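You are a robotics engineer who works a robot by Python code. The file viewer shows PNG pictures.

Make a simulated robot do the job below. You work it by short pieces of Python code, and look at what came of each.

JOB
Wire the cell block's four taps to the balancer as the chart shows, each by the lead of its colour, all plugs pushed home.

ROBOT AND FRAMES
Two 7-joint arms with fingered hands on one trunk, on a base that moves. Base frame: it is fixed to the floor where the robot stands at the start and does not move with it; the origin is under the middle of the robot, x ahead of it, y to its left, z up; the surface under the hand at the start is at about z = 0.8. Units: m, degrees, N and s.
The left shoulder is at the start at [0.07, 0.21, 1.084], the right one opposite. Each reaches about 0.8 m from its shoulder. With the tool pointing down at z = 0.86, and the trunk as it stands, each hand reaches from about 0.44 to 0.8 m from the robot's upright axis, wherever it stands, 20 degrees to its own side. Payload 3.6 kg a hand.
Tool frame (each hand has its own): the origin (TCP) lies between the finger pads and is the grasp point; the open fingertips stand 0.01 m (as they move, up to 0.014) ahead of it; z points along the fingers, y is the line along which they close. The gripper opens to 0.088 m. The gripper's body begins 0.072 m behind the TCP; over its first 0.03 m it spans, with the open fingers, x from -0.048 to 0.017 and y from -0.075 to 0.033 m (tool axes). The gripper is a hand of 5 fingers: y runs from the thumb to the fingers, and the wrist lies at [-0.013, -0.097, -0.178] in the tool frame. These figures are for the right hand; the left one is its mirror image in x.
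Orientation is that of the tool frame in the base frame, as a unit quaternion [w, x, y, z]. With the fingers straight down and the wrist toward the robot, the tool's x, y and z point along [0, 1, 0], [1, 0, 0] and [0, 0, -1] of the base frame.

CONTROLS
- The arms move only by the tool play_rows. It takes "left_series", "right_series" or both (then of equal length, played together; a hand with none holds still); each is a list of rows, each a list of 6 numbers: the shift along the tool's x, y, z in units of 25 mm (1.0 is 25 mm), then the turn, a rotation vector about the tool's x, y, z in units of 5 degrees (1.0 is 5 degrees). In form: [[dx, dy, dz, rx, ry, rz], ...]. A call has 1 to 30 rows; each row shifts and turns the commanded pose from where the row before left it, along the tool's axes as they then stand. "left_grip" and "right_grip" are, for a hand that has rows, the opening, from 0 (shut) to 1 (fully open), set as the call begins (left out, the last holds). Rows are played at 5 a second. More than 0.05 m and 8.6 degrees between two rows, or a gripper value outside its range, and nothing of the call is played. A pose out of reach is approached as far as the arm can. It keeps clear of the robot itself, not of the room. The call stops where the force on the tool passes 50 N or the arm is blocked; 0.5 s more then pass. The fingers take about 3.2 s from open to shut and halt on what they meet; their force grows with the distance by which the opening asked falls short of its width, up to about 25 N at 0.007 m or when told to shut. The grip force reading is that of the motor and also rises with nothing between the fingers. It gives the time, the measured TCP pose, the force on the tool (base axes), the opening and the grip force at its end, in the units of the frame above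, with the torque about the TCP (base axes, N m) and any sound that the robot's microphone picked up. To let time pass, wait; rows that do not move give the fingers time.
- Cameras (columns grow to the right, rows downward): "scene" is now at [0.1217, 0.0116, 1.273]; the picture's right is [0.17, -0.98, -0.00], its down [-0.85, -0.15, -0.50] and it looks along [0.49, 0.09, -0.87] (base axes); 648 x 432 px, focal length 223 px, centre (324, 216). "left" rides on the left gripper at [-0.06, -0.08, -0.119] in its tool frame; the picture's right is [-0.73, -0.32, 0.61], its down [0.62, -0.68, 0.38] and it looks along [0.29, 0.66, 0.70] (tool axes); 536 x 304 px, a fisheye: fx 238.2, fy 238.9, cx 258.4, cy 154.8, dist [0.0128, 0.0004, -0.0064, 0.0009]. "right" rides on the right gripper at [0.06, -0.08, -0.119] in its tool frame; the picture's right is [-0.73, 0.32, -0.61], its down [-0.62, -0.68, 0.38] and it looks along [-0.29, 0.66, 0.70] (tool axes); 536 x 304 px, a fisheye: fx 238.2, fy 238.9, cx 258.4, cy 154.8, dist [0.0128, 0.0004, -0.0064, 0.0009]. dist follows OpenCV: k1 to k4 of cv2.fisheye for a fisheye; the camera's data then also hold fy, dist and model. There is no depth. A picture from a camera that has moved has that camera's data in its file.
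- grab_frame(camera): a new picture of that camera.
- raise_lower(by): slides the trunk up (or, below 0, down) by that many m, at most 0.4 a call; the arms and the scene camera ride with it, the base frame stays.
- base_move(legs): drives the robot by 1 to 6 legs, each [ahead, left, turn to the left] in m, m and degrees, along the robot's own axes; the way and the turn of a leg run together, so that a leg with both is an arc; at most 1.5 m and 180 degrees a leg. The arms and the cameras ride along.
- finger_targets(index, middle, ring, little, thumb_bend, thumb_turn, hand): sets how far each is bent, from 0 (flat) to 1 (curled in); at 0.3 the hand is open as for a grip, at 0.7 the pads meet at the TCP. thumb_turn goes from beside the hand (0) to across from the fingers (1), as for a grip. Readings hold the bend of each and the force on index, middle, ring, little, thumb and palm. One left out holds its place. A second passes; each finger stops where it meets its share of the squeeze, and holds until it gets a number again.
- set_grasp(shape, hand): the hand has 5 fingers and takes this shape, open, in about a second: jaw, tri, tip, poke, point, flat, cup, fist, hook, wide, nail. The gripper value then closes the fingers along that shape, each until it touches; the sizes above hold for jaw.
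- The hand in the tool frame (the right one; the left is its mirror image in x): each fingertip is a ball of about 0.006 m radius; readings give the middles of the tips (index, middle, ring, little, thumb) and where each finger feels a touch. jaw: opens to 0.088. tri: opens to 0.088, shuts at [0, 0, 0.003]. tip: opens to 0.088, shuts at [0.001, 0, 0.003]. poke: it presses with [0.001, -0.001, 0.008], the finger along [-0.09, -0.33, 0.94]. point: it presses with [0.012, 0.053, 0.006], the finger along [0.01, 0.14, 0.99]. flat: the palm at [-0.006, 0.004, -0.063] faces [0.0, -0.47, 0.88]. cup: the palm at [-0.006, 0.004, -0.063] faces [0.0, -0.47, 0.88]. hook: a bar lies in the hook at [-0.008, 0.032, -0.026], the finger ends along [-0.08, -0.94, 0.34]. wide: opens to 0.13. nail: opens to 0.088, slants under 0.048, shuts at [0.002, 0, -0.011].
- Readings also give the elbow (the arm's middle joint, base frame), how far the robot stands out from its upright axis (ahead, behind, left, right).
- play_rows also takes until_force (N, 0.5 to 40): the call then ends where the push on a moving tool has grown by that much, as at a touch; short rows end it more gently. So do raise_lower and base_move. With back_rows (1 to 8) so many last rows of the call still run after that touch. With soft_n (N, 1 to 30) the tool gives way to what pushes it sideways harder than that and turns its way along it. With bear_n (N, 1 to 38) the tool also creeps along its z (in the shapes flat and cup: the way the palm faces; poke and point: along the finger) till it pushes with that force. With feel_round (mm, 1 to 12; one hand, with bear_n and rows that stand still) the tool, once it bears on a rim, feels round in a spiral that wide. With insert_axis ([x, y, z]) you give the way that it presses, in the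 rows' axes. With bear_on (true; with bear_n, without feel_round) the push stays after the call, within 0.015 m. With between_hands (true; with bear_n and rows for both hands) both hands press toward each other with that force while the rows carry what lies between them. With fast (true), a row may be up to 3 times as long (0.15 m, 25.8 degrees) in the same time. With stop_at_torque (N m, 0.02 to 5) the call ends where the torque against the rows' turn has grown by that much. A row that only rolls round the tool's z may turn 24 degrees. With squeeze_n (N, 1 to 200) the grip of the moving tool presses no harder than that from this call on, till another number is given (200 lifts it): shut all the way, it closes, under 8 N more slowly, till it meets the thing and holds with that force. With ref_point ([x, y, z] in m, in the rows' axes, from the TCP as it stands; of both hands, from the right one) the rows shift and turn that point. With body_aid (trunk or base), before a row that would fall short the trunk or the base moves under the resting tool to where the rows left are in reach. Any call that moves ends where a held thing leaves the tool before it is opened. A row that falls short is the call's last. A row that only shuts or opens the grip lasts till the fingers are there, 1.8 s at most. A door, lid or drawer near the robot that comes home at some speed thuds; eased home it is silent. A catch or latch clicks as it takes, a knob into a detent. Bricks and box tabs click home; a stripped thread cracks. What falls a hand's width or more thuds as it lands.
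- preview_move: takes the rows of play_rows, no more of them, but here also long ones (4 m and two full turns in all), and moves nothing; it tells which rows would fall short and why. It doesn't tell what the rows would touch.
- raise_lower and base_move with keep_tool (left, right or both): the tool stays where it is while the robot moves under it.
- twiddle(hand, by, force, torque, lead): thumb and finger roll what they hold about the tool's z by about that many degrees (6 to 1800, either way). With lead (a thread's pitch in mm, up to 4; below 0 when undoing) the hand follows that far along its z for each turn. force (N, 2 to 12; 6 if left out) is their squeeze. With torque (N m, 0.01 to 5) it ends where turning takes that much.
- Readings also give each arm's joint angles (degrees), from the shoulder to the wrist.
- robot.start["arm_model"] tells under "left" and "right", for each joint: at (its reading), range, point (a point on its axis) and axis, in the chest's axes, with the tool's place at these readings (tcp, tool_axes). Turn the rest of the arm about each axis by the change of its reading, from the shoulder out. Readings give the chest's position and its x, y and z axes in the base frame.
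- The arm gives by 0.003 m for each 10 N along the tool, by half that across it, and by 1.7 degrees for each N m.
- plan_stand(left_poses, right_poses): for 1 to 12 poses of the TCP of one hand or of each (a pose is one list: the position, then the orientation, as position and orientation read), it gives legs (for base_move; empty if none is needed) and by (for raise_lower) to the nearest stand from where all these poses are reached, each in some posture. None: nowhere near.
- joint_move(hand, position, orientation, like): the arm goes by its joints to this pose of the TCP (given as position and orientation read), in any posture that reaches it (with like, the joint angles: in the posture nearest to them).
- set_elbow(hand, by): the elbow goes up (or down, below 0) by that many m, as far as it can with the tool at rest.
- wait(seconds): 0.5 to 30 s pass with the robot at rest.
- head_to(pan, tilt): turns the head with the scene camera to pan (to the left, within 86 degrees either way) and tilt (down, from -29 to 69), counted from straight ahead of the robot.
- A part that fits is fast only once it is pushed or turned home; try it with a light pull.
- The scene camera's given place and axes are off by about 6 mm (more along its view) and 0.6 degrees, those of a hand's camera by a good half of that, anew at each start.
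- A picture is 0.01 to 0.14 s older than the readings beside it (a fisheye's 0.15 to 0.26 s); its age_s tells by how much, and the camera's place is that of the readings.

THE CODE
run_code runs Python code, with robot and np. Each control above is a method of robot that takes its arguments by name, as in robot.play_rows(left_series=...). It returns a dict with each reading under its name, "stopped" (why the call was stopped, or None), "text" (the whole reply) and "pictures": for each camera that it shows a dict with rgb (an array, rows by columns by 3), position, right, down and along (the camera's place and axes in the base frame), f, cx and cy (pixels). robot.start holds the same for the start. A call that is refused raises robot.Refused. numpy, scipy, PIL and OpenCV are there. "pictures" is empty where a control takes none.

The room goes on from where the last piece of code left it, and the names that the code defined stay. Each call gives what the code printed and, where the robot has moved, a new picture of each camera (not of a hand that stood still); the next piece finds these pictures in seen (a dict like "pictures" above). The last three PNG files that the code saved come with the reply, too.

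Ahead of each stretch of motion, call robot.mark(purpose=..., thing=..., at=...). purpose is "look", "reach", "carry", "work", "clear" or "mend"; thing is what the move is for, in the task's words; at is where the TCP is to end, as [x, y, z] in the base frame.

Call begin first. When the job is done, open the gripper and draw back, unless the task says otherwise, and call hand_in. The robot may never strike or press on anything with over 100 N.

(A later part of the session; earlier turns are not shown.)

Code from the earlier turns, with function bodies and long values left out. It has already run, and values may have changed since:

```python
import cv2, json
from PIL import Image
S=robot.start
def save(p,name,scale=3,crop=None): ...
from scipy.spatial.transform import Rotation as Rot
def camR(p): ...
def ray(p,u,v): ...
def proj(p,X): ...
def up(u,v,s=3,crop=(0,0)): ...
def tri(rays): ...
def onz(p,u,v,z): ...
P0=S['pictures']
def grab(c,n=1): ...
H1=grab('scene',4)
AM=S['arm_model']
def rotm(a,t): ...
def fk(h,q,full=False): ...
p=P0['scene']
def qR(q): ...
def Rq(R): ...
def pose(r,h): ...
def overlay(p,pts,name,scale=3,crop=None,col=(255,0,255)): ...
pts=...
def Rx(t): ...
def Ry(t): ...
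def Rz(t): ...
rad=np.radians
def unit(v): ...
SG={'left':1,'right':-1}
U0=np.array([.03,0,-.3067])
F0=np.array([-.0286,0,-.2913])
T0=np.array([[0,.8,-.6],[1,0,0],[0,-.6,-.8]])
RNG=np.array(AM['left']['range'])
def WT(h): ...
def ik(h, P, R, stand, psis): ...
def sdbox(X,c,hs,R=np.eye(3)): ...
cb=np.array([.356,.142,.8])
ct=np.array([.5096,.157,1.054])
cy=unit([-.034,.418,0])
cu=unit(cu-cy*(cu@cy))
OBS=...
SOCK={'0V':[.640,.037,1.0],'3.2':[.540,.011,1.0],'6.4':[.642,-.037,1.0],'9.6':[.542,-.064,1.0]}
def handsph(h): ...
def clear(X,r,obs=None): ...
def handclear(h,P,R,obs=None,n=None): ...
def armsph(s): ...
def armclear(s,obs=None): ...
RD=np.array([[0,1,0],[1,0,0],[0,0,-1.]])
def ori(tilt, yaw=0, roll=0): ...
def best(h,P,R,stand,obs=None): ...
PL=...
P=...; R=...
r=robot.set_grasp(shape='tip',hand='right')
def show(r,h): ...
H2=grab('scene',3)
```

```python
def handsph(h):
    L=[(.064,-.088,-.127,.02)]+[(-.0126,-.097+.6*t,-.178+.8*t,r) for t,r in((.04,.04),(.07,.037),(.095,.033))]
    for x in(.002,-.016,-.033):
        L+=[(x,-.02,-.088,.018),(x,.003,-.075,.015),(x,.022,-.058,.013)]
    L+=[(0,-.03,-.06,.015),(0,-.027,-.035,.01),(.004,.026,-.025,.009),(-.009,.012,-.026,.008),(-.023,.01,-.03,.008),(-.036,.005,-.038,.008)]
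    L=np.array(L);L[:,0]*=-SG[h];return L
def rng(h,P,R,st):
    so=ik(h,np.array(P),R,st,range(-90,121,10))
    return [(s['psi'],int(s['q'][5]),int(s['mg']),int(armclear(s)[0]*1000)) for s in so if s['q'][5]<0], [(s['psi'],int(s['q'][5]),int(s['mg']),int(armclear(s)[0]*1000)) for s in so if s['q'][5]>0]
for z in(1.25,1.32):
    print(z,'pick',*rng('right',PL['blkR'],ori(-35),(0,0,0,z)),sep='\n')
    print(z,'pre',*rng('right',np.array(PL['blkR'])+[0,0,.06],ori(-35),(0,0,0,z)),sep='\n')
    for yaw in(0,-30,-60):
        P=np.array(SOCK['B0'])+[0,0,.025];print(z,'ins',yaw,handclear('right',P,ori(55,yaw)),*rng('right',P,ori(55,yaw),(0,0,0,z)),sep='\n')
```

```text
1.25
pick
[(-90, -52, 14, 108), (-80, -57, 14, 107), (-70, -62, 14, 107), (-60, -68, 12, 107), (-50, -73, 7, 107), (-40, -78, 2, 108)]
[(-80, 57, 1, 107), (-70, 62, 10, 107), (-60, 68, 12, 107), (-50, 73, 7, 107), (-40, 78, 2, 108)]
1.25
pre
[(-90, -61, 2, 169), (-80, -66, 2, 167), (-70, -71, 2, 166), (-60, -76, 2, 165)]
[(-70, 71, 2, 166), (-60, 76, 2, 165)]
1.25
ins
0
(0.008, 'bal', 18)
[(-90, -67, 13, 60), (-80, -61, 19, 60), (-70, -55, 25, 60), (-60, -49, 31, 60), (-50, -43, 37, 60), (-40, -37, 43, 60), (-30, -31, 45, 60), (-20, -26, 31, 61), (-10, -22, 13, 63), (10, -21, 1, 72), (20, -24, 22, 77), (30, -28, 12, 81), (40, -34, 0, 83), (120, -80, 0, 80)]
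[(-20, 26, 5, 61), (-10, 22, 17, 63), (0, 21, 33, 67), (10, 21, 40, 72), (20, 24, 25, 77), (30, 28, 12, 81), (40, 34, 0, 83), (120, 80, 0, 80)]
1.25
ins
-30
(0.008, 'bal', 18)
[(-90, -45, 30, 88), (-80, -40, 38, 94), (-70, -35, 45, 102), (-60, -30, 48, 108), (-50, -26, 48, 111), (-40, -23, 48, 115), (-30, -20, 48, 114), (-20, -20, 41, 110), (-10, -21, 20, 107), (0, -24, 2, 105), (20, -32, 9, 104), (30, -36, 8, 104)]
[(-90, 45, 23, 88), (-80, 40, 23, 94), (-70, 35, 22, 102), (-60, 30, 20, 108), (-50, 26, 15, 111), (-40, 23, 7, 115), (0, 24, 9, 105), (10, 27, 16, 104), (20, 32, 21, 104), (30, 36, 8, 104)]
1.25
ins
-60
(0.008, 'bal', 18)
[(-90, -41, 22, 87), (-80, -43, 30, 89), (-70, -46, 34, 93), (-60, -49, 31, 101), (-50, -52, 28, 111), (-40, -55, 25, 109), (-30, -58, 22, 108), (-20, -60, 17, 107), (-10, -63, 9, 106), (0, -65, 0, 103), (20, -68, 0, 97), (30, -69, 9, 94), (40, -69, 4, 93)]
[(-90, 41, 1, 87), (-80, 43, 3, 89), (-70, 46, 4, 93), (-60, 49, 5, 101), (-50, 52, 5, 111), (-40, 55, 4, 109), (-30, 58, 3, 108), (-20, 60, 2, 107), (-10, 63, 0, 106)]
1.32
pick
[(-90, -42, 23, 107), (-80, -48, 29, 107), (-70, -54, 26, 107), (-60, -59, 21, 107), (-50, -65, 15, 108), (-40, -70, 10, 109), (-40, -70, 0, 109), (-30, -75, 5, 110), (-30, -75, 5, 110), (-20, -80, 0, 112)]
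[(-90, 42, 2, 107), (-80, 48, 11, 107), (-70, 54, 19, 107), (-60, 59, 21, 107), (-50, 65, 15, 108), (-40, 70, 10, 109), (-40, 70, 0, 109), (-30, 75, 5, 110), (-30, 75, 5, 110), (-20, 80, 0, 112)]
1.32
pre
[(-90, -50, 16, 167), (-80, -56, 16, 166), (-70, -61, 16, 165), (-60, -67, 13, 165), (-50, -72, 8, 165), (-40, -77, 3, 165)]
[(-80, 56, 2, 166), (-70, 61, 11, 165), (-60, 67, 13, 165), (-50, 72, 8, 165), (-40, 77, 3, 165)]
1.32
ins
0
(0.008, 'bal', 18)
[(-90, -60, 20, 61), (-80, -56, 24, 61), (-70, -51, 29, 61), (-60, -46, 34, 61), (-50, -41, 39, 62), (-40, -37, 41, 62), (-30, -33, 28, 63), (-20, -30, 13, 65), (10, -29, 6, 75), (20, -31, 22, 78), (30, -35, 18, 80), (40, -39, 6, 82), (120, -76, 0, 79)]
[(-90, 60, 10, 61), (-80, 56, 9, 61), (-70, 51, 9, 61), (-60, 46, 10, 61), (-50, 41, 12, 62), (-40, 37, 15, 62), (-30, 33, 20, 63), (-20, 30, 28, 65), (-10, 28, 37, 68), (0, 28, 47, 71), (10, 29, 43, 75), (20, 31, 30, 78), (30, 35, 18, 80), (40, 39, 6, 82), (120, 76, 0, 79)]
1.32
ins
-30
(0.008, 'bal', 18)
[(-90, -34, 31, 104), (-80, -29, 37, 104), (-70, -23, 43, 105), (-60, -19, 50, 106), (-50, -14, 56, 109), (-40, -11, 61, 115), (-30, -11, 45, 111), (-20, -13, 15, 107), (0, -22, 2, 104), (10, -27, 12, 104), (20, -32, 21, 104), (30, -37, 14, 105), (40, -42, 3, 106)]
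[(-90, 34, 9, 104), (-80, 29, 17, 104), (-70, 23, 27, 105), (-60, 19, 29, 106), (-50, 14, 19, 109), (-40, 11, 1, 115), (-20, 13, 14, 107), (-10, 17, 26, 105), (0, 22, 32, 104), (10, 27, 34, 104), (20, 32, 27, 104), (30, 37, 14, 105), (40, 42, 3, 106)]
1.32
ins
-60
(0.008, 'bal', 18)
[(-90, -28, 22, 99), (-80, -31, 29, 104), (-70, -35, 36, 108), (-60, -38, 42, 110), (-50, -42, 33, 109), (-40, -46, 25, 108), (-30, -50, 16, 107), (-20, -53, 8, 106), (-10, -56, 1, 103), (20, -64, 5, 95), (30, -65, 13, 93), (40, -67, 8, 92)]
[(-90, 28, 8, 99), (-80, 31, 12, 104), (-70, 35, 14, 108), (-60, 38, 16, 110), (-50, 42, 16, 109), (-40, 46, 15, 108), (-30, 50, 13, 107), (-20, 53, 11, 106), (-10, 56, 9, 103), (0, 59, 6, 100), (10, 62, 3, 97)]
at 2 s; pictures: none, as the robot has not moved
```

```python
from scipy.spatial.transform import Slerp
from scipy.ndimage import gaussian_filter1d
last=r
def path(P0_,R0_,wps,step=.035,ang=7.5,n=None,smooth=.06):
    Ps=np.array([P0_]+[np.array(w[0],float) for w in wps]);Rs=Rot.from_matrix(np.array([R0_]+[w[1] for w in wps]))
    L=[max(np.linalg.norm(Ps[i+1]-Ps[i])/step,np.degrees((Rs[i].inv()*Rs[i+1]).magnitude())/ang,1e-3) for i in range(len(wps))]
    s=np.r_[0,np.cumsum(L)];N=400;t=np.linspace(0,s[-1],N)
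    X=np.stack([np.interp(t,s,Ps[:,k]) for k in range(3)],1);Q=Slerp(s,Rs)(np.clip(t,0,s[-1])).as_quat()
    for i in range(1,N):
        if Q[i]@Q[i-1]<0:Q[i]*=-1
    Y=np.hstack([X,Q])
    if len(wps)>1 and smooth:
        Z=np.vstack([2*Y[0]-Y[:0:-1],Y,2*Y[-1]-Y[-2::-1]]);Y=gaussian_filter1d(Z,min(smooth*N,N*.8/s[-1]),axis=0)[N-1:2*N-1]
    n=n or max(1,int(np.ceil(s[-1]+ (1 if s[-1]>2 else 0))))
    w=np.ones(n)
    if n>3:w[0]=.55;w[-1]=.45
    u=np.cumsum(w)/w.sum()*(N-1);out=[]
    for x in u:
        y=np.array([np.interp(x,np.arange(N),Y[:,k]) for k in range(7)]);out.append((y[:3],Rot.from_quat(y[3:]).as_matrix()))
    return out
def torows(P,R,pp):
    rows=[]
    for P1,R1 in pp:
        rows.append([float(x) for x in np.r_[R.T@(P1-P)/.025,np.degrees(Rot.from_matrix(R.T@R1).as_rotvec())/5]]);P,R=P1,R1
    return rows
def plan(h,wps,**kw):
    P,R=pose(last,h);pp=path(P,R,wps,**kw)
    print('rows',len(pp),'hand clearance',min(handclear(h,*p) for p in pp))
    return torows(P,R,pp)
def prev(h,rows):
    r=robot.preview_move(**{h+'_series':rows});print(r['text']);return r
def stand():
    c=last['chest position'];return (c[0],c[1],np.degrees(np.arctan2(last['chest axes'][0][1],last['chest axes'][0][0])),c[2]-.002)
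def armnow(h,r=None):
    r=r or last;P,T,pts,axs=fk(h,r[h+'_joint angles'],True);Rc=np.array(r['chest axes']).T;c=np.array(r['chest position']);pts=pts@Rc.T+c;axs=axs@Rc.T
    return dict(S=pts[1],E=pts[3],W=pts[5],ax6=axs[5],E2=pts[4]+(pts[4]-pts[5])*.17)
def brief(r,h):
    P,R=pose(r,h)
    print('t',r['time_s'],h,'P',P,'F',r[h+'_contact_force'],'open',r[h+'_opening'],'grip',r[h+'_grip_force'],'ff',r[h+'_finger forces'],'q',r[h+'_joint angles'],'chest',r['chest position'],'arm',armclear(armnow(h,r)),'stopped',r['stopped'])
    for l in r['text'].split('\n'):
        k=l.split(':')[0]
        if k not in S: print('   >',l)
def play(h,rows,grip=None,**kw):
    global last
    a={h+'_series':rows}
    if grip is not None:a[h+'_grip']=grip
    last=robot.play_rows(**a,**kw);brief(last,h);return last
last=robot.raise_lower(by=.25,keep_tool='both');brief(last,'right');brief(last,'left')
last=robot.head_to(pan=-15,tilt=58)
rows=plan('right',[([.30,-.306,.90],ori(-35))]);prev('right',rows)
```

```text
t 6.4 right P [ 0.4694 -0.3226  1.1383] F [0.1, 0.3, 0.7] open 0.0859 grip 0.1 ff [0.1, 0.0, 0.1, 0.1, 0.0, 0.1] q [-23.6, 118.5, 6.6, 126.0, 61.1, -37.1, 68.6] chest [0.0034, -0.0001, 1.3347] arm (0.363, 'block', 1) stopped None
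t 6.4 left P [0.5588 0.1721 1.0999] F [-0.5, 0.5, -0.7] open 0.0879 grip 0.0 ff [0.1, 0.0, 0.1, 0.0, 0.1, 0.0] q [96.7, 47.4, -108.7, 109.1, 52.9, -61.2, 75.0] chest [0.0034, -0.0001, 1.3347] arm (0.174, 'chart', 0) stopped None
rows 10 hand clearance (0.109, 'table', 15)
right hand would fall short: row 7, 8, 9, 10 (row 7: joint 1, 2 at its end (1 is at the shoulder); short by 0.02 m and 2.0 degrees; another posture of the arm reaches the last pose; with body_aid the robot looks for a place from which the rows are in reach)
right fingertips at the last pose, as now bent (base frame): [[0.346, -0.307, 0.9], [0.295, -0.29, 0.938], [0.292, -0.296, 0.951], [0.291, -0.301, 0.96], [0.248, -0.306, 0.9]]
at 8 s; pictures: scene
```

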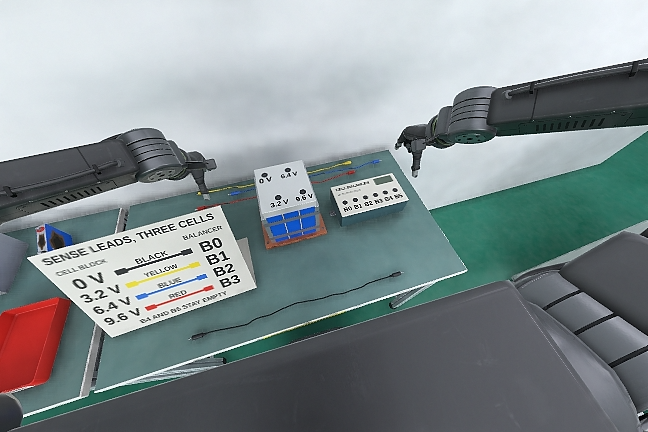

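```python
A1={c:grab(c,3) for c in ('scene','left','right')}
def jpath(h,q1,n=12):
    q0=np.array(last[h+'_joint angles']);Rc=np.array(last['chest axes']).T;c=np.array(last['chest position'])
    for t in np.linspace(0,1,n):
        q=q0+(np.array(q1)-q0)*t;P,T=fk(h,q);P=Rc@P+c;T=Rc@T
        rr=dict(last);rr[h+'_joint angles']=q
        print(P,handclear(h,P,T),armclear(armnow(h,rr)))
Pp=np.array([.30,-.312,.885]);Rp=ori(-35)
so=[s for s in ik('right',Pp,Rp,stand(),[-60]) if s['q'][5]<0];print([(s['q'],s['E']) for s in so])
jpath('right',so[0]['q'])
save(A1['scene'],'a.png',6,(170,140,480,350))
```

```text
[(array([-33.7239,  26.811 , -14.0961, 126.2233, -33.7946, -67.7055,  25.7393]), array([-0.0587, -0.3422,  1.086 ]))]
[ 0.4666 -0.3219  1.1413] (0.264, 'block', 15) (0.363, 'block', 1)
[ 0.4589 -0.345   1.1123] (0.266, 'block', 15) (0.355, 'block', 1)
[ 0.4488 -0.3633  1.0817] (0.241, 'bal', 15) (0.346, 'block', 1)
[ 0.4363 -0.3766  1.0505] (0.213, 'bal', 15) (0.336, 'block', 1)
[ 0.4218 -0.3846  1.0195] (0.188, 'bal', 15) (0.327, 'block', 1)
[ 0.4058 -0.3872  0.99  ] (0.167, 'bal', 15) (0.297, 'table', 1)
[ 0.3885 -0.3847  0.9628] (0.153, 'bal', 15) (0.267, 'table', 1)
[ 0.3704 -0.3774  0.9387] (0.148, 'bal', 15) (0.24, 'table', 1)
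[ 0.352  -0.3658  0.9186] (0.132, 'table', 15) (0.217, 'table', 1)
[ 0.3337 -0.3505  0.903 ] (0.115, 'table', 15) (0.198, 'table', 1)
[ 0.3158 -0.3323  0.8924] (0.103, 'table', 15) (0.185, 'table', 1)
[ 0.2986 -0.312   0.887 ] (0.096, 'table', 15) (0.178, 'table', 1)
at 8 s; pictures: a.png
```

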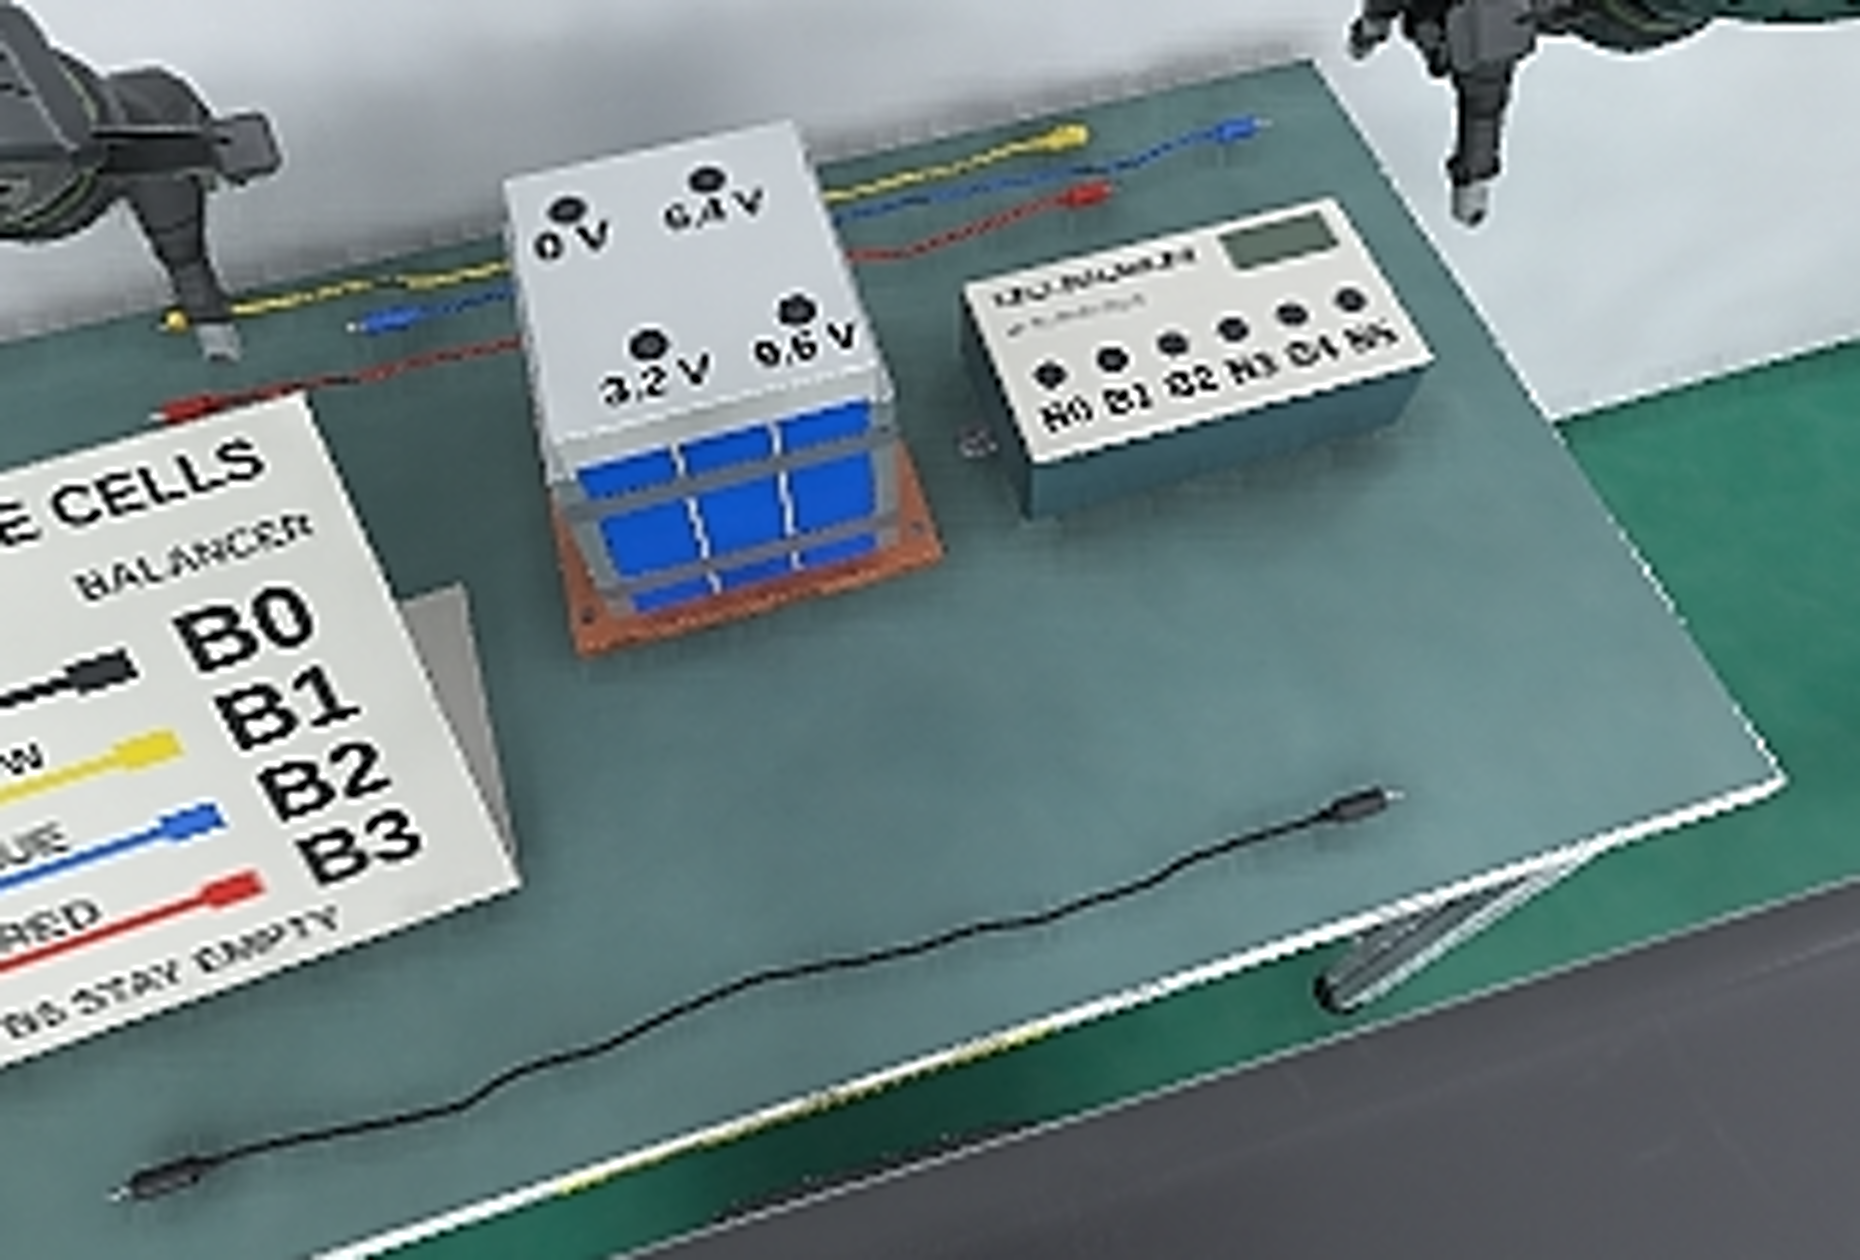

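```python
robot.mark(purpose="reach",thing="the black lead's right plug",at=[.28,-.302,.81])
last=robot.joint_move(hand='right',position=[.29,-.302,.87],orientation=Rq(ori(-35)),like=[float(x) for x in so[0]['q']]);brief(last,'right')
A2={c:grab(c,3) for c in ('scene','right')};A2['r']=last
save(A2['right'],'a.png',3);save(A2['scene'],'b.png',6,(280,170,500,350))
```

```text
t 11.4 right P [ 0.2901 -0.3021  0.8699] F [-0.6, 0.2, -0.3] open 0.0859 grip 0.1 ff [0.0, 0.0, 0.0, 0.1, 0.0, 0.0] q [-35.2, 22.9, -14.3, 123.7, -37.8, -64.3, 26.1] chest [0.0024, 0.0009, 1.3341] arm (0.163, 'table', 1) stopped None
at 11 s; pictures: scene, right, a.png, b.png
```

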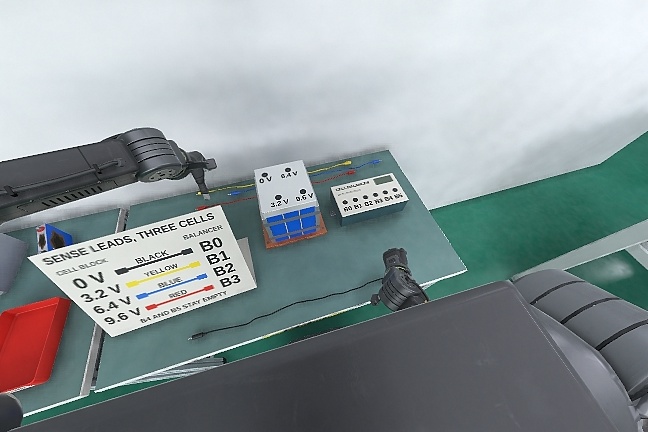

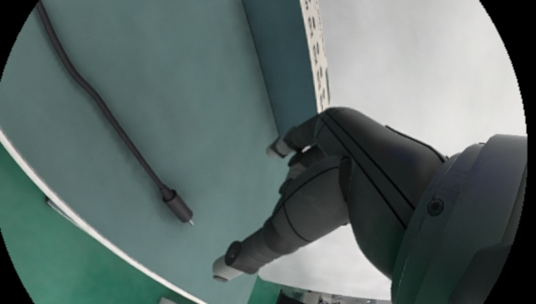

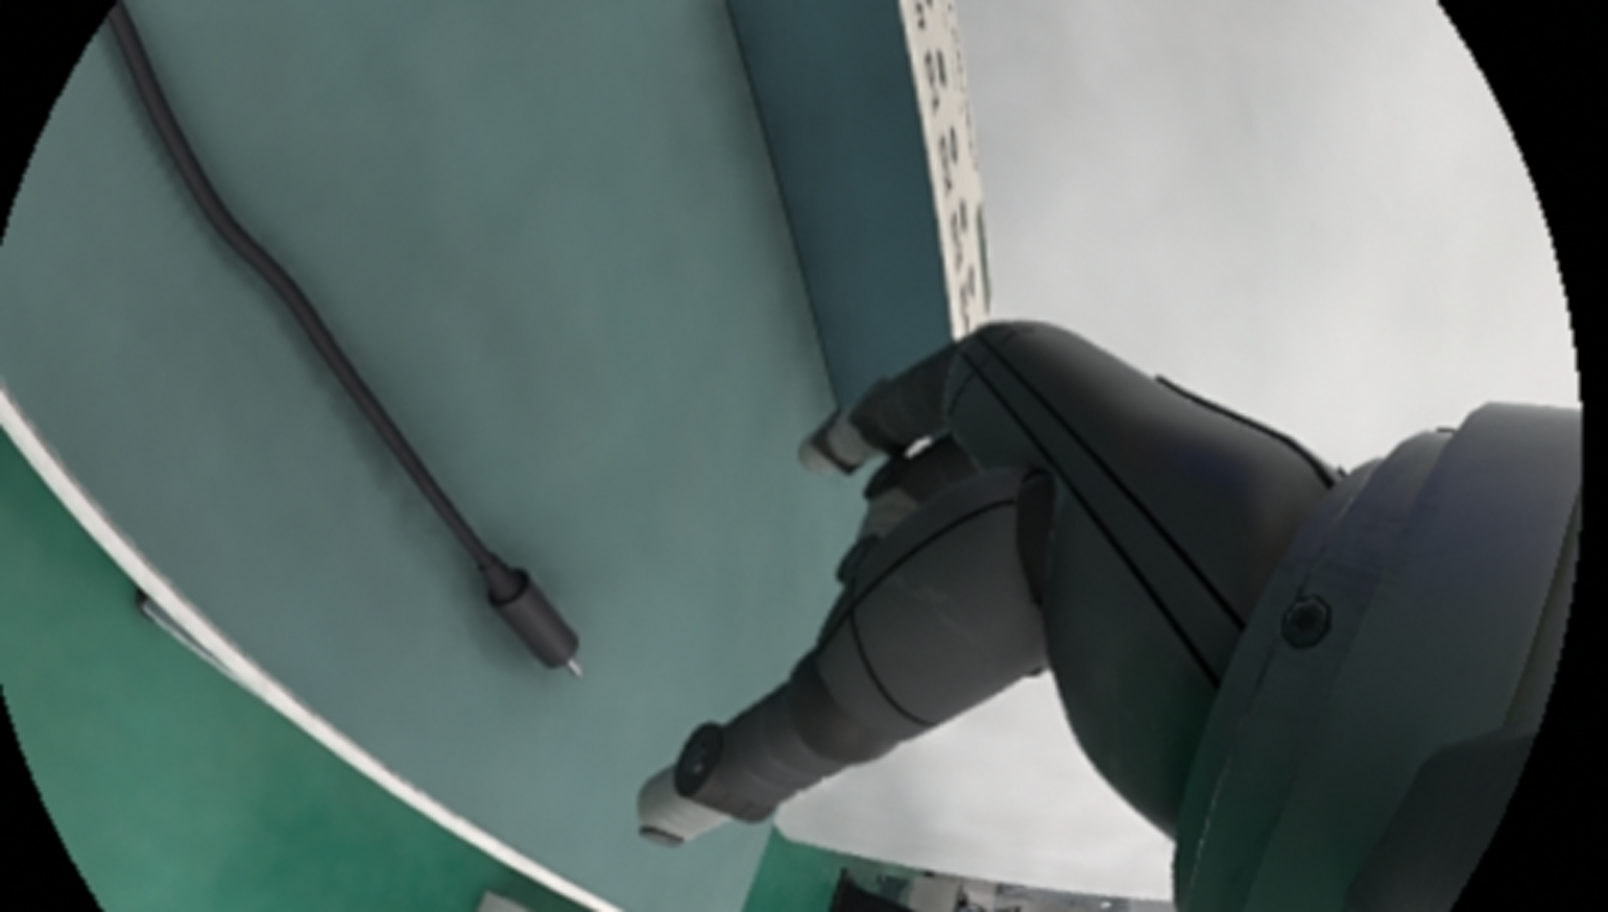

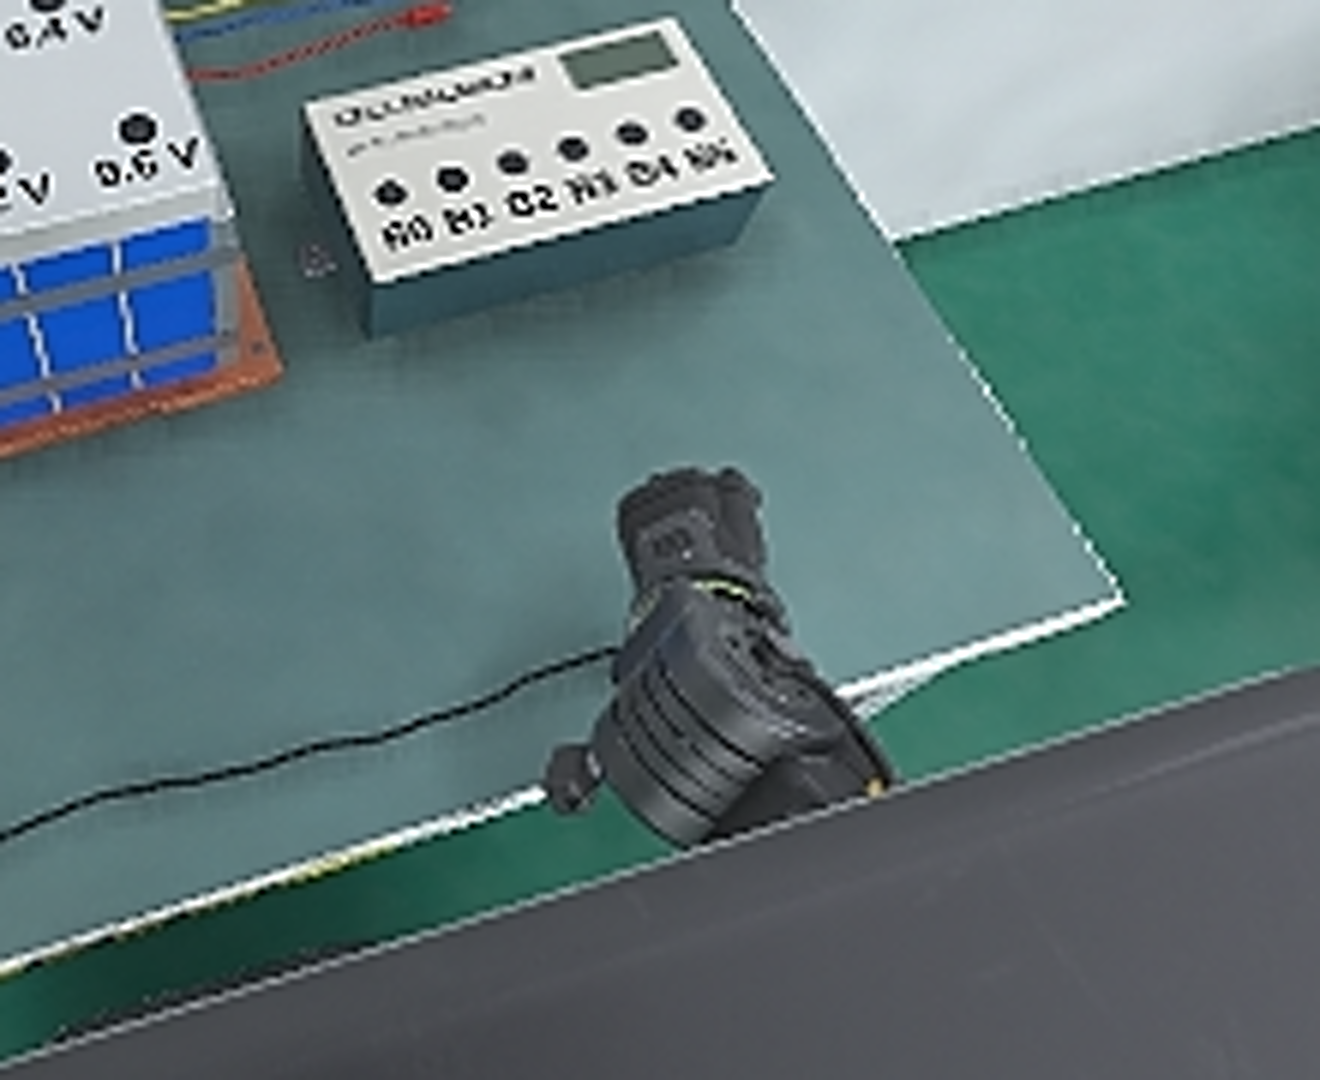

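```python
p=A2['right']
for z in(.80,.807,.814):
    print(z,[onz(p,*up(*uv),z) for uv in[(509,586),(562,651),(580,675)]])
print(tri([ray(p,*up(536,619)),ray(P0['scene'],*up(1470,870)),ray(H1,*up(1395,1213)),ray(A1['scene'],*up(1360,804,6,(170,140)))]))
save(p,'a.png',14,(145,170,215,240))
```

```text
0.8 [array([ 0.2815, -0.3024,  0.8   ]), array([ 0.282, -0.333,  0.8  ]), array([ 0.2816, -0.3454,  0.8   ])]
0.807 [array([ 0.2778, -0.2962,  0.807 ]), array([ 0.2783, -0.3252,  0.807 ]), array([ 0.2779, -0.3369,  0.807 ])]
0.814 [array([ 0.2741, -0.29  ,  0.814 ]), array([ 0.2745, -0.3174,  0.814 ]), array([ 0.2741, -0.3285,  0.814 ])]
(array([ 0.2777, -0.3041,  0.8097]), [3.1, 4.2, 3.2, 1.0])
at 11 s; pictures: a.png
```

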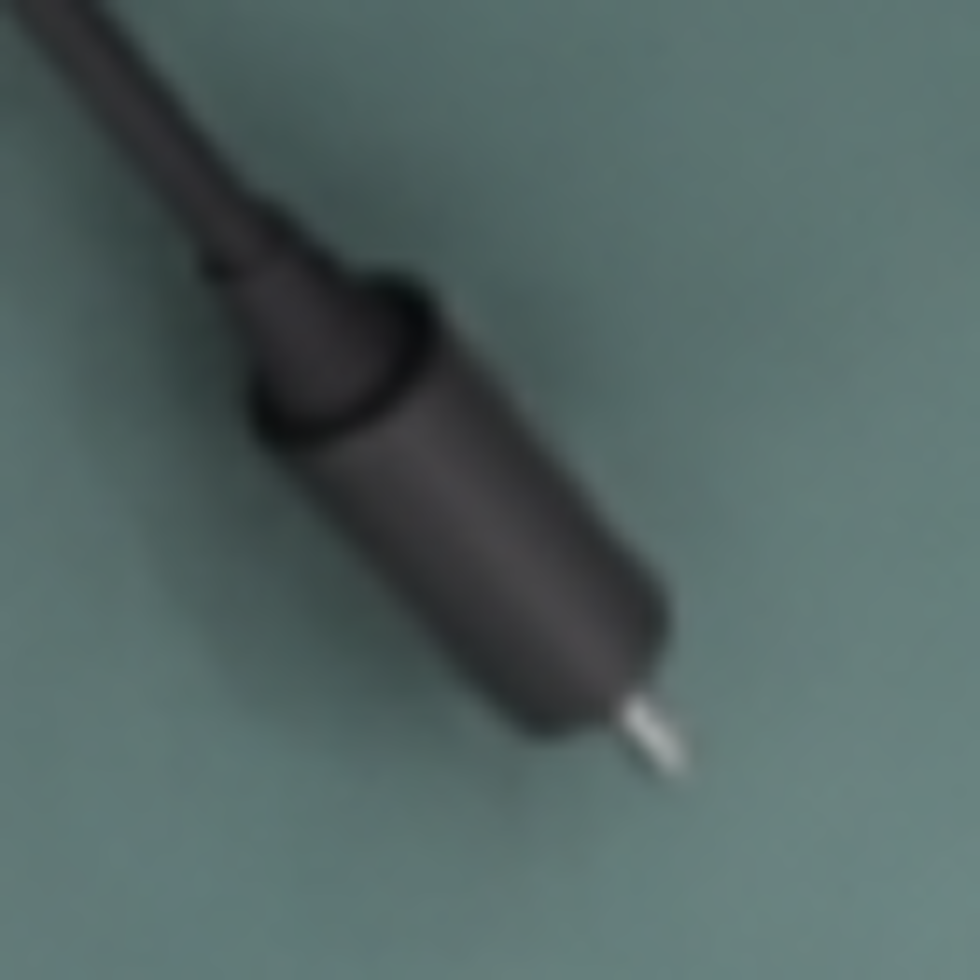

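```python
rows=plan('right',[([.279,-.302,.832],ori(-35))],n=6)
play('right',rows,grip=.36);print(last['right_fingertips'])
A3={'right':grab('right',3),'r':last}
save(A3['right'],'a.png',8,(180,130,320,270))
```

```text
rows 6 hand clearance (0.041, 'table', 15)
t 13.1 right P [ 0.2792 -0.3014  0.8314] F [0.0, -0.9, 0.6] open 0.031 grip 0.0 ff [0.1, 0.0, 0.0, 0.0, 0.0, 0.0] q [-35.5, 21.1, -15.1, 116.1, -42.4, -58.6, 31.4] chest [0.0024, 0.0009, 1.3341] arm (0.129, 'table', 1) stopped None
   > right joints allow a turn about the tool's z of: [70.0, -200.0]
[[-0.0004, 0.0223, 0.0033], [-0.0073, -0.0028, -0.0397], [-0.0213, -0.0056, -0.0458], [-0.0311, -0.007, -0.0528], [0.0005, -0.0224, 0.0019]]
at 13 s; pictures: scene, right, a.png
```

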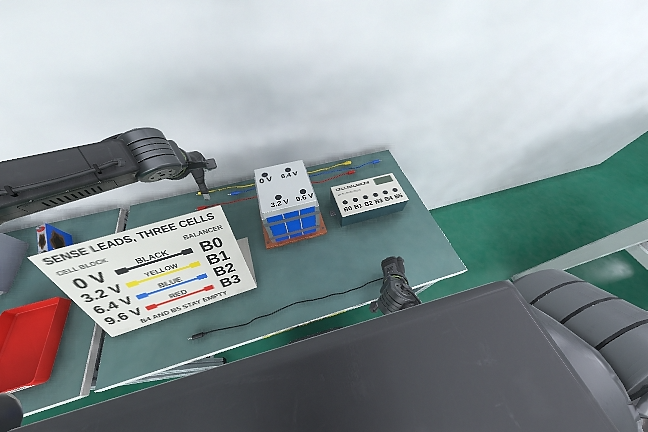

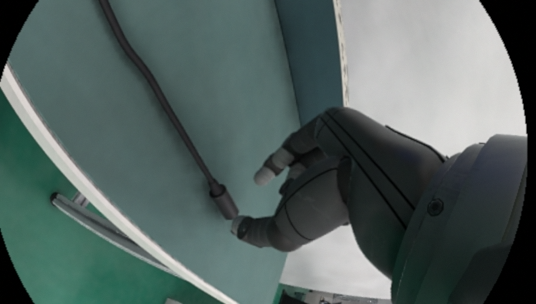

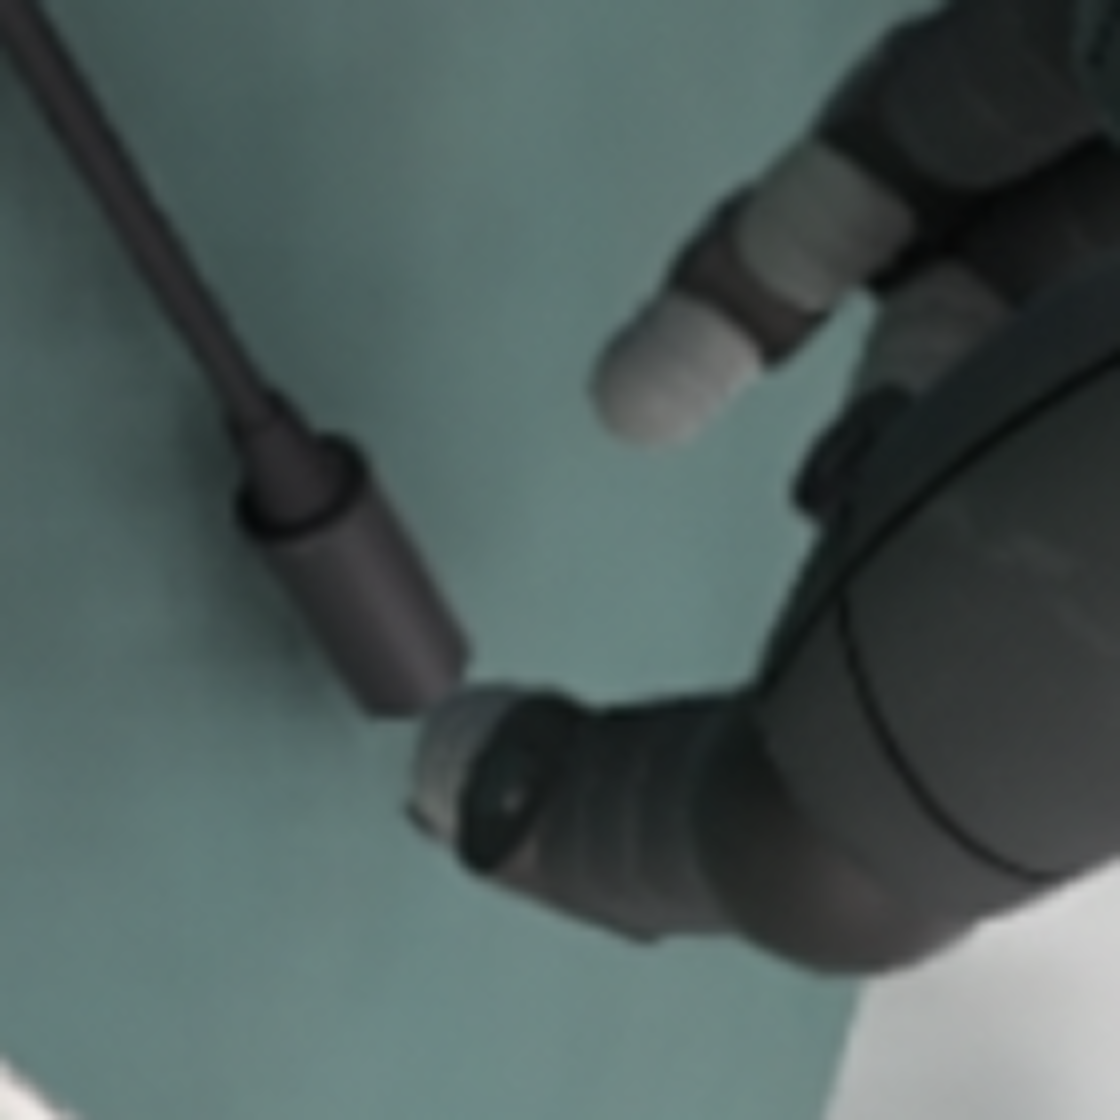

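```python
a,b=A2['right'],A3['right']
print(tri([ray(a,*up(345,358,14,(145,170))),ray(b,*up(301,488,8,(180,130)))]))
print(tri([ray(a,*up(590,660,14,(145,170))),ray(b,*up(415,678,8,(180,130)))]))
P,R=pose(last,'right')
def dn(uv,s,crop): return (np.array(uv)-crop[:2]+.5)*s-.5
for i in(0,4): print(dn(proj(b,P+R@np.array(last['right_fingertips'][i])),8,(180,130)))
print(R.T@(b['position']-P),R.T@camR(b))
P,R=pose(A2['r'],'right');print(R.T@(a['position']-P),R.T@camR(a))
P,R=pose(S,'right');print(R.T@(P0['right']['position']-P),R.T@camR(P0['right']))
```

```text
(array([ 0.2758, -0.2935,  0.8102]), [0.2, 0.2])
(array([ 0.276 , -0.3212,  0.8105]), [0.2, 0.2])
[640.988  359.6175]
[452.9914 781.4664]
[ 0.0583 -0.0792 -0.1192] [[-0.7252 -0.6238 -0.2918]
 [ 0.3234 -0.6826  0.6554]
 [-0.6079  0.3809  0.6967]]
[ 0.0601 -0.0792 -0.1189] [[-0.7263 -0.6224 -0.2917]
 [ 0.3235 -0.6841  0.6538]
 [-0.6064  0.3804  0.6982]]
[ 0.0595 -0.08   -0.1209] [[-0.7262 -0.6236 -0.2896]
 [ 0.322  -0.6808  0.658 ]
 [-0.6073  0.3844  0.6951]]
at 13 s; pictures: none, as the robot has not moved
```

```python
rows=plan('right',[([.2765,-.302,.816],ori(-35))],n=2)+torows(np.array([.2765,-.302,.816]),ori(-35),[(np.array([.2765,-.302,z]),ori(-35)) for z in np.arange(.8145,.802,-.0015)])
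play('right',rows,until_force=2);print(last['right_fingertips'])
A4={'right':grab('right',3),'r':last}
save(A4['right'],'a.png',10,(200,140,310,250))
```

```text
rows 2 hand clearance (0.025, 'table', 15)
t 15.7 right P [ 0.2767 -0.3016  0.8101] F [-0.3, -0.6, 0.2] open 0.0331 grip 0.1 ff [0.1, 0.1, 0.1, 0.1, 0.6, 0.0] q [-34.7, 19.5, -15.3, 110.9, -45.7, -55.5, 34.9] chest [0.0025, 0.0007, 1.334] arm (0.108, 'table', 1) stopped stopped in row 9 (right hand): the force on the tool changed by as much as was asked; the commanded pose now lies on the row's line, as far along as the tool got
   > right_touch: [-, -, -, -, [0.0036, -0.0251, 0.0099]]
   > right joints allow a turn about the tool's z of: [70.0, -200.0]
   > stopped in row 9 (right hand): the force on the tool changed by as much as was asked; the commanded pose now lies on the row's line, as far along as the tool got
[[-0.0004, 0.0223, 0.0033], [-0.0073, -0.0028, -0.0397], [-0.0213, -0.0056, -0.0458], [-0.0311, -0.007, -0.0528], [0.0005, -0.0224, 0.0019]]
at 16 s; pictures: scene, right, a.png
```

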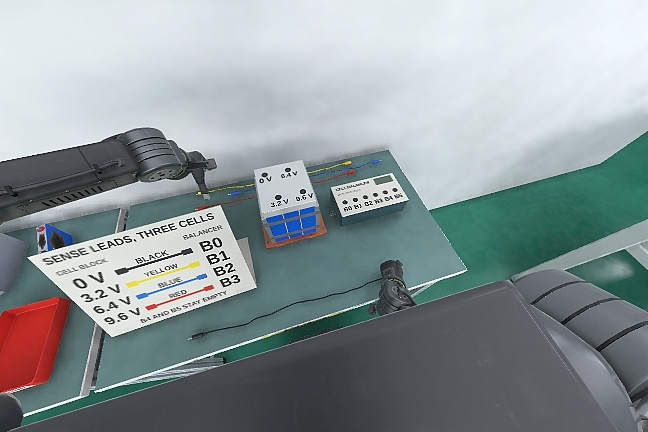

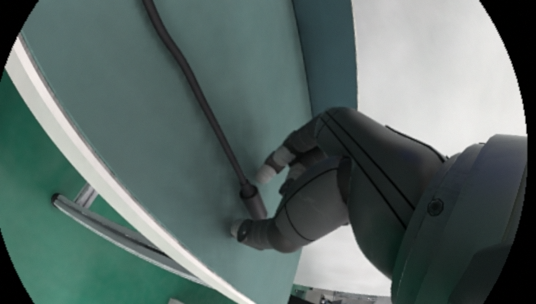

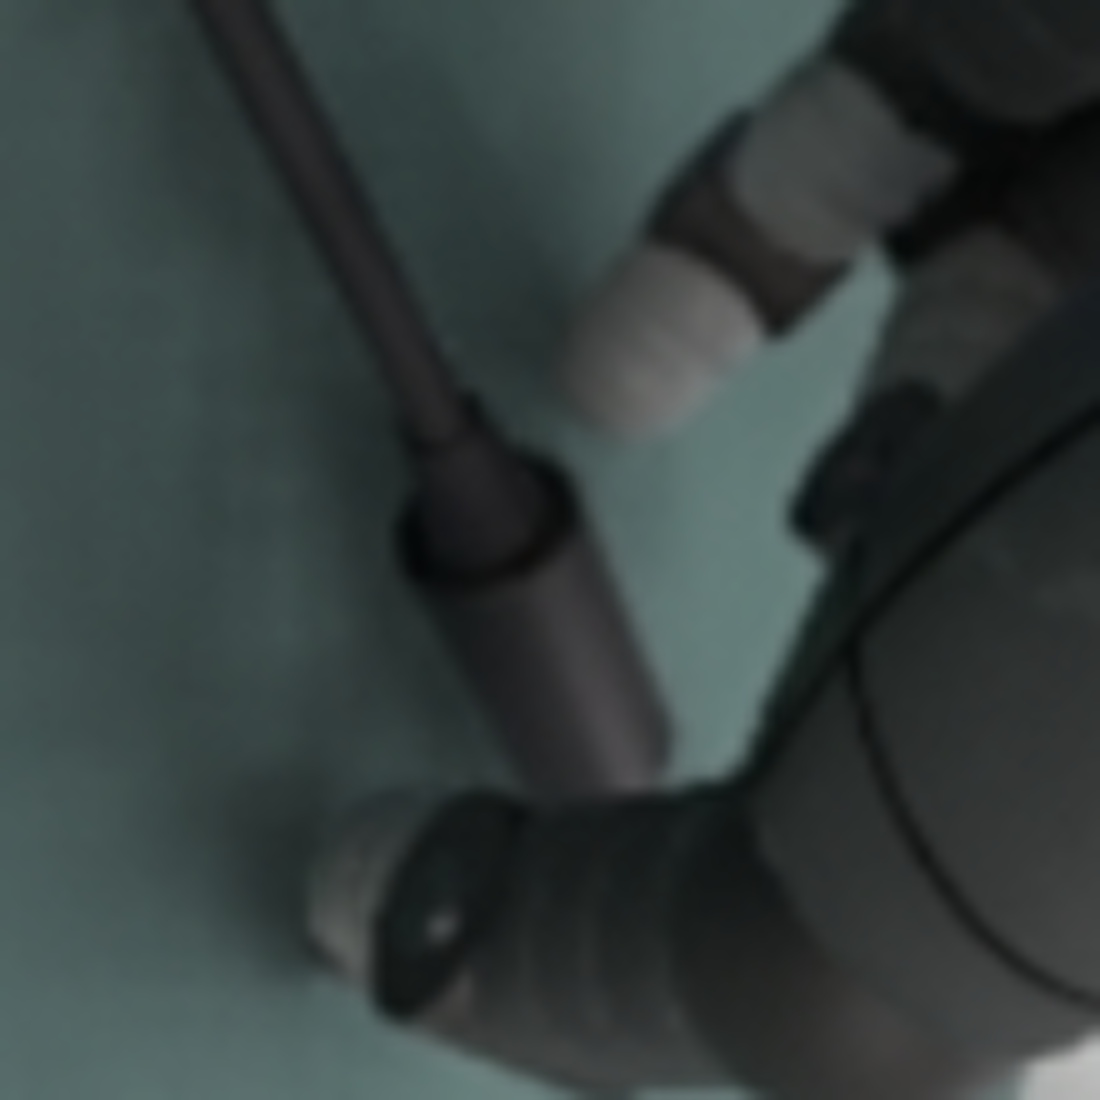

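```python
b=A4['right'];print(onz(b,*up(488,525,10,(200,140)),.8065),onz(b,*up(625,372,10,(200,140)),.8076))
Z=[[0]*6]
play('right',Z*6,grip=0);print(last['right_fingertips'])
A5={'right':grab('right',3),'r':last}
save(A5['right'],'a.png',10,(200,140,310,250))
```

```text
[ 0.2793 -0.2978  0.8065] [ 0.2992 -0.3051  0.8076]
t 19.0 right P [ 0.277  -0.3012  0.8115] F [1.3, 1.5, 3.3] open 0.0073 grip 21.9 ff [16.5, 0.1, 0.0, 0.1, 13.6, 0.0] q [-34.7, 19.5, -15.3, 111.2, -45.8, -55.6, 34.9] chest [0.0008, -0.0007, 1.3347] arm (0.111, 'table', 1) stopped None
   > left_mean force: [-0.01, 0.01, 0.05]
   > right_mean force: [0.2, -0.65, 2.07]
   > right_touch: [[0.0022, 0.0068, 0.0052], -, -, -, [0.0006, -0.0059, 0.0037]]
   > right joints allow a turn about the tool's z of: [70.0, -200.0]
[[0.0026, 0.009, 0.0034], [-0.0069, -0.0019, -0.0488], [-0.0206, -0.0041, -0.0545], [-0.0304, -0.0051, -0.0591], [0.0, -0.0101, 0.0016]]
at 19 s; pictures: scene, right, a.png
```

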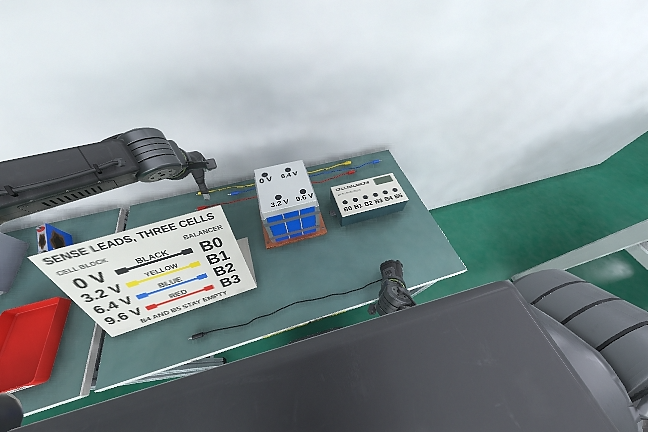

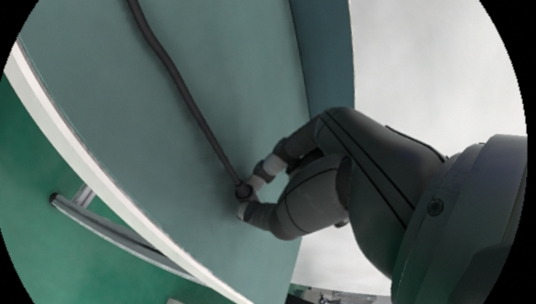

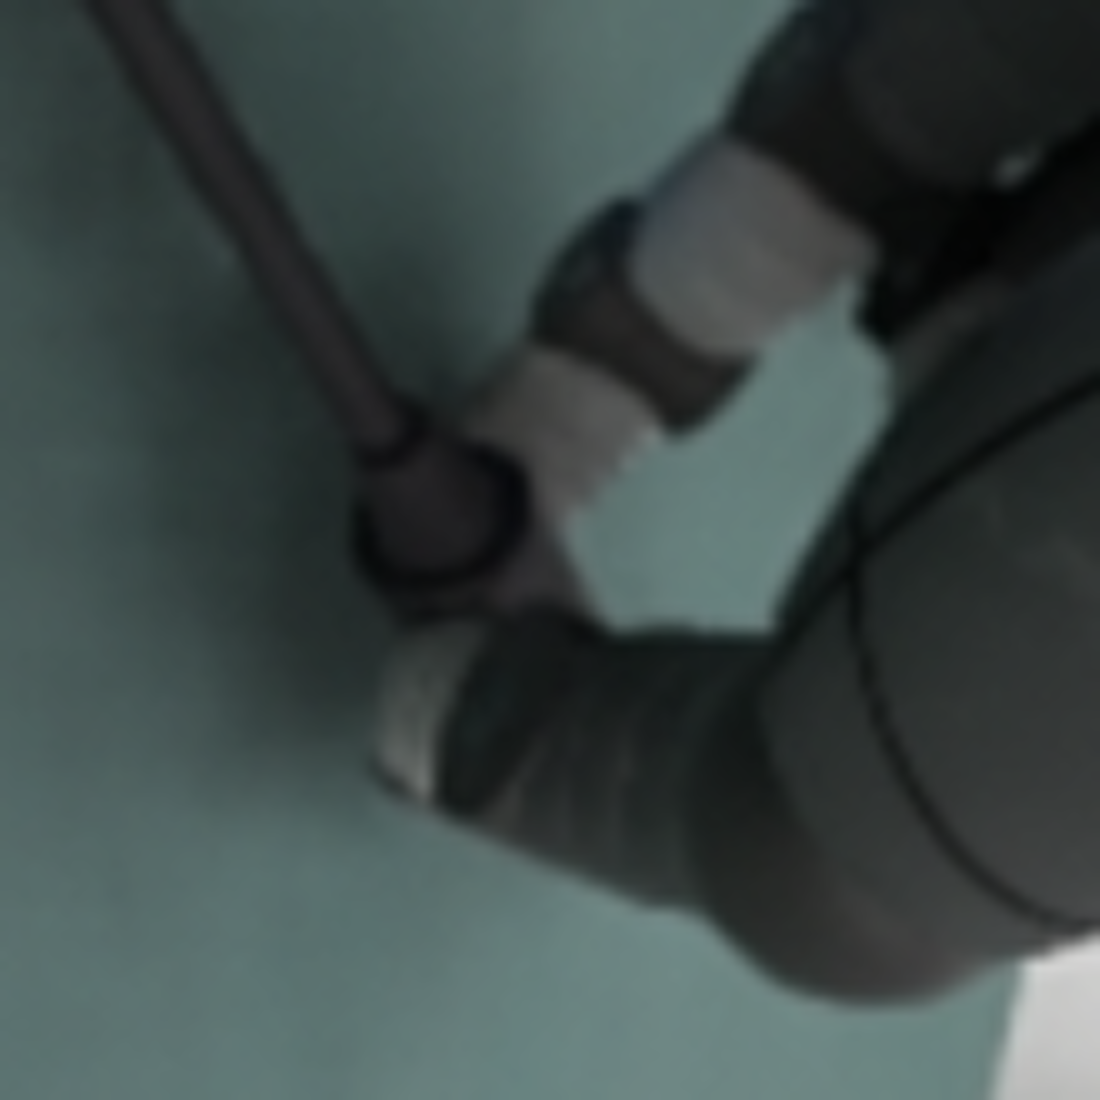

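```python
robot.mark(purpose="carry",thing="the black lead's plug to B0",at=[.566,-.216,.885])
rows=plan('right',[([.279,-.301,.835],ori(-35)),([.33,-.29,.90],ori(-10))],step=.02)
play('right',rows);print(last['right_fingertips'])
A6={'right':grab('right',3),'r':last}
save(A6['right'],'a.png',10,(200,140,310,250))
```

```text
rows 7 hand clearance (0.031, 'table', 15)
t 21.1 right P [ 0.3312 -0.2898  0.8981] F [-0.3, 0.4, 0.5] open 0.0071 grip 15.2 ff [12.3, 0.0, 0.0, 0.0, 11.7, 0.1] q [-31.8, 32.4, -4.1, 128.9, 0.4, -60.6, 25.2] chest [0.0021, 0.001, 1.3346] arm (0.223, 'table', 1) stopped None
   > right_touch: [[0.0005, 0.0065, 0.004], -, -, -, [0.0014, -0.006, 0.0035]]
   > right joints allow a turn about the tool's z of: [60.0, -240.0]
[[0.0015, 0.0095, 0.0034], [-0.0069, -0.0019, -0.0488], [-0.0211, -0.0047, -0.0565], [-0.0309, -0.0044, -0.0591], [0.0009, -0.0091, 0.0025]]
at 22 s; pictures: scene, right, a.png
```

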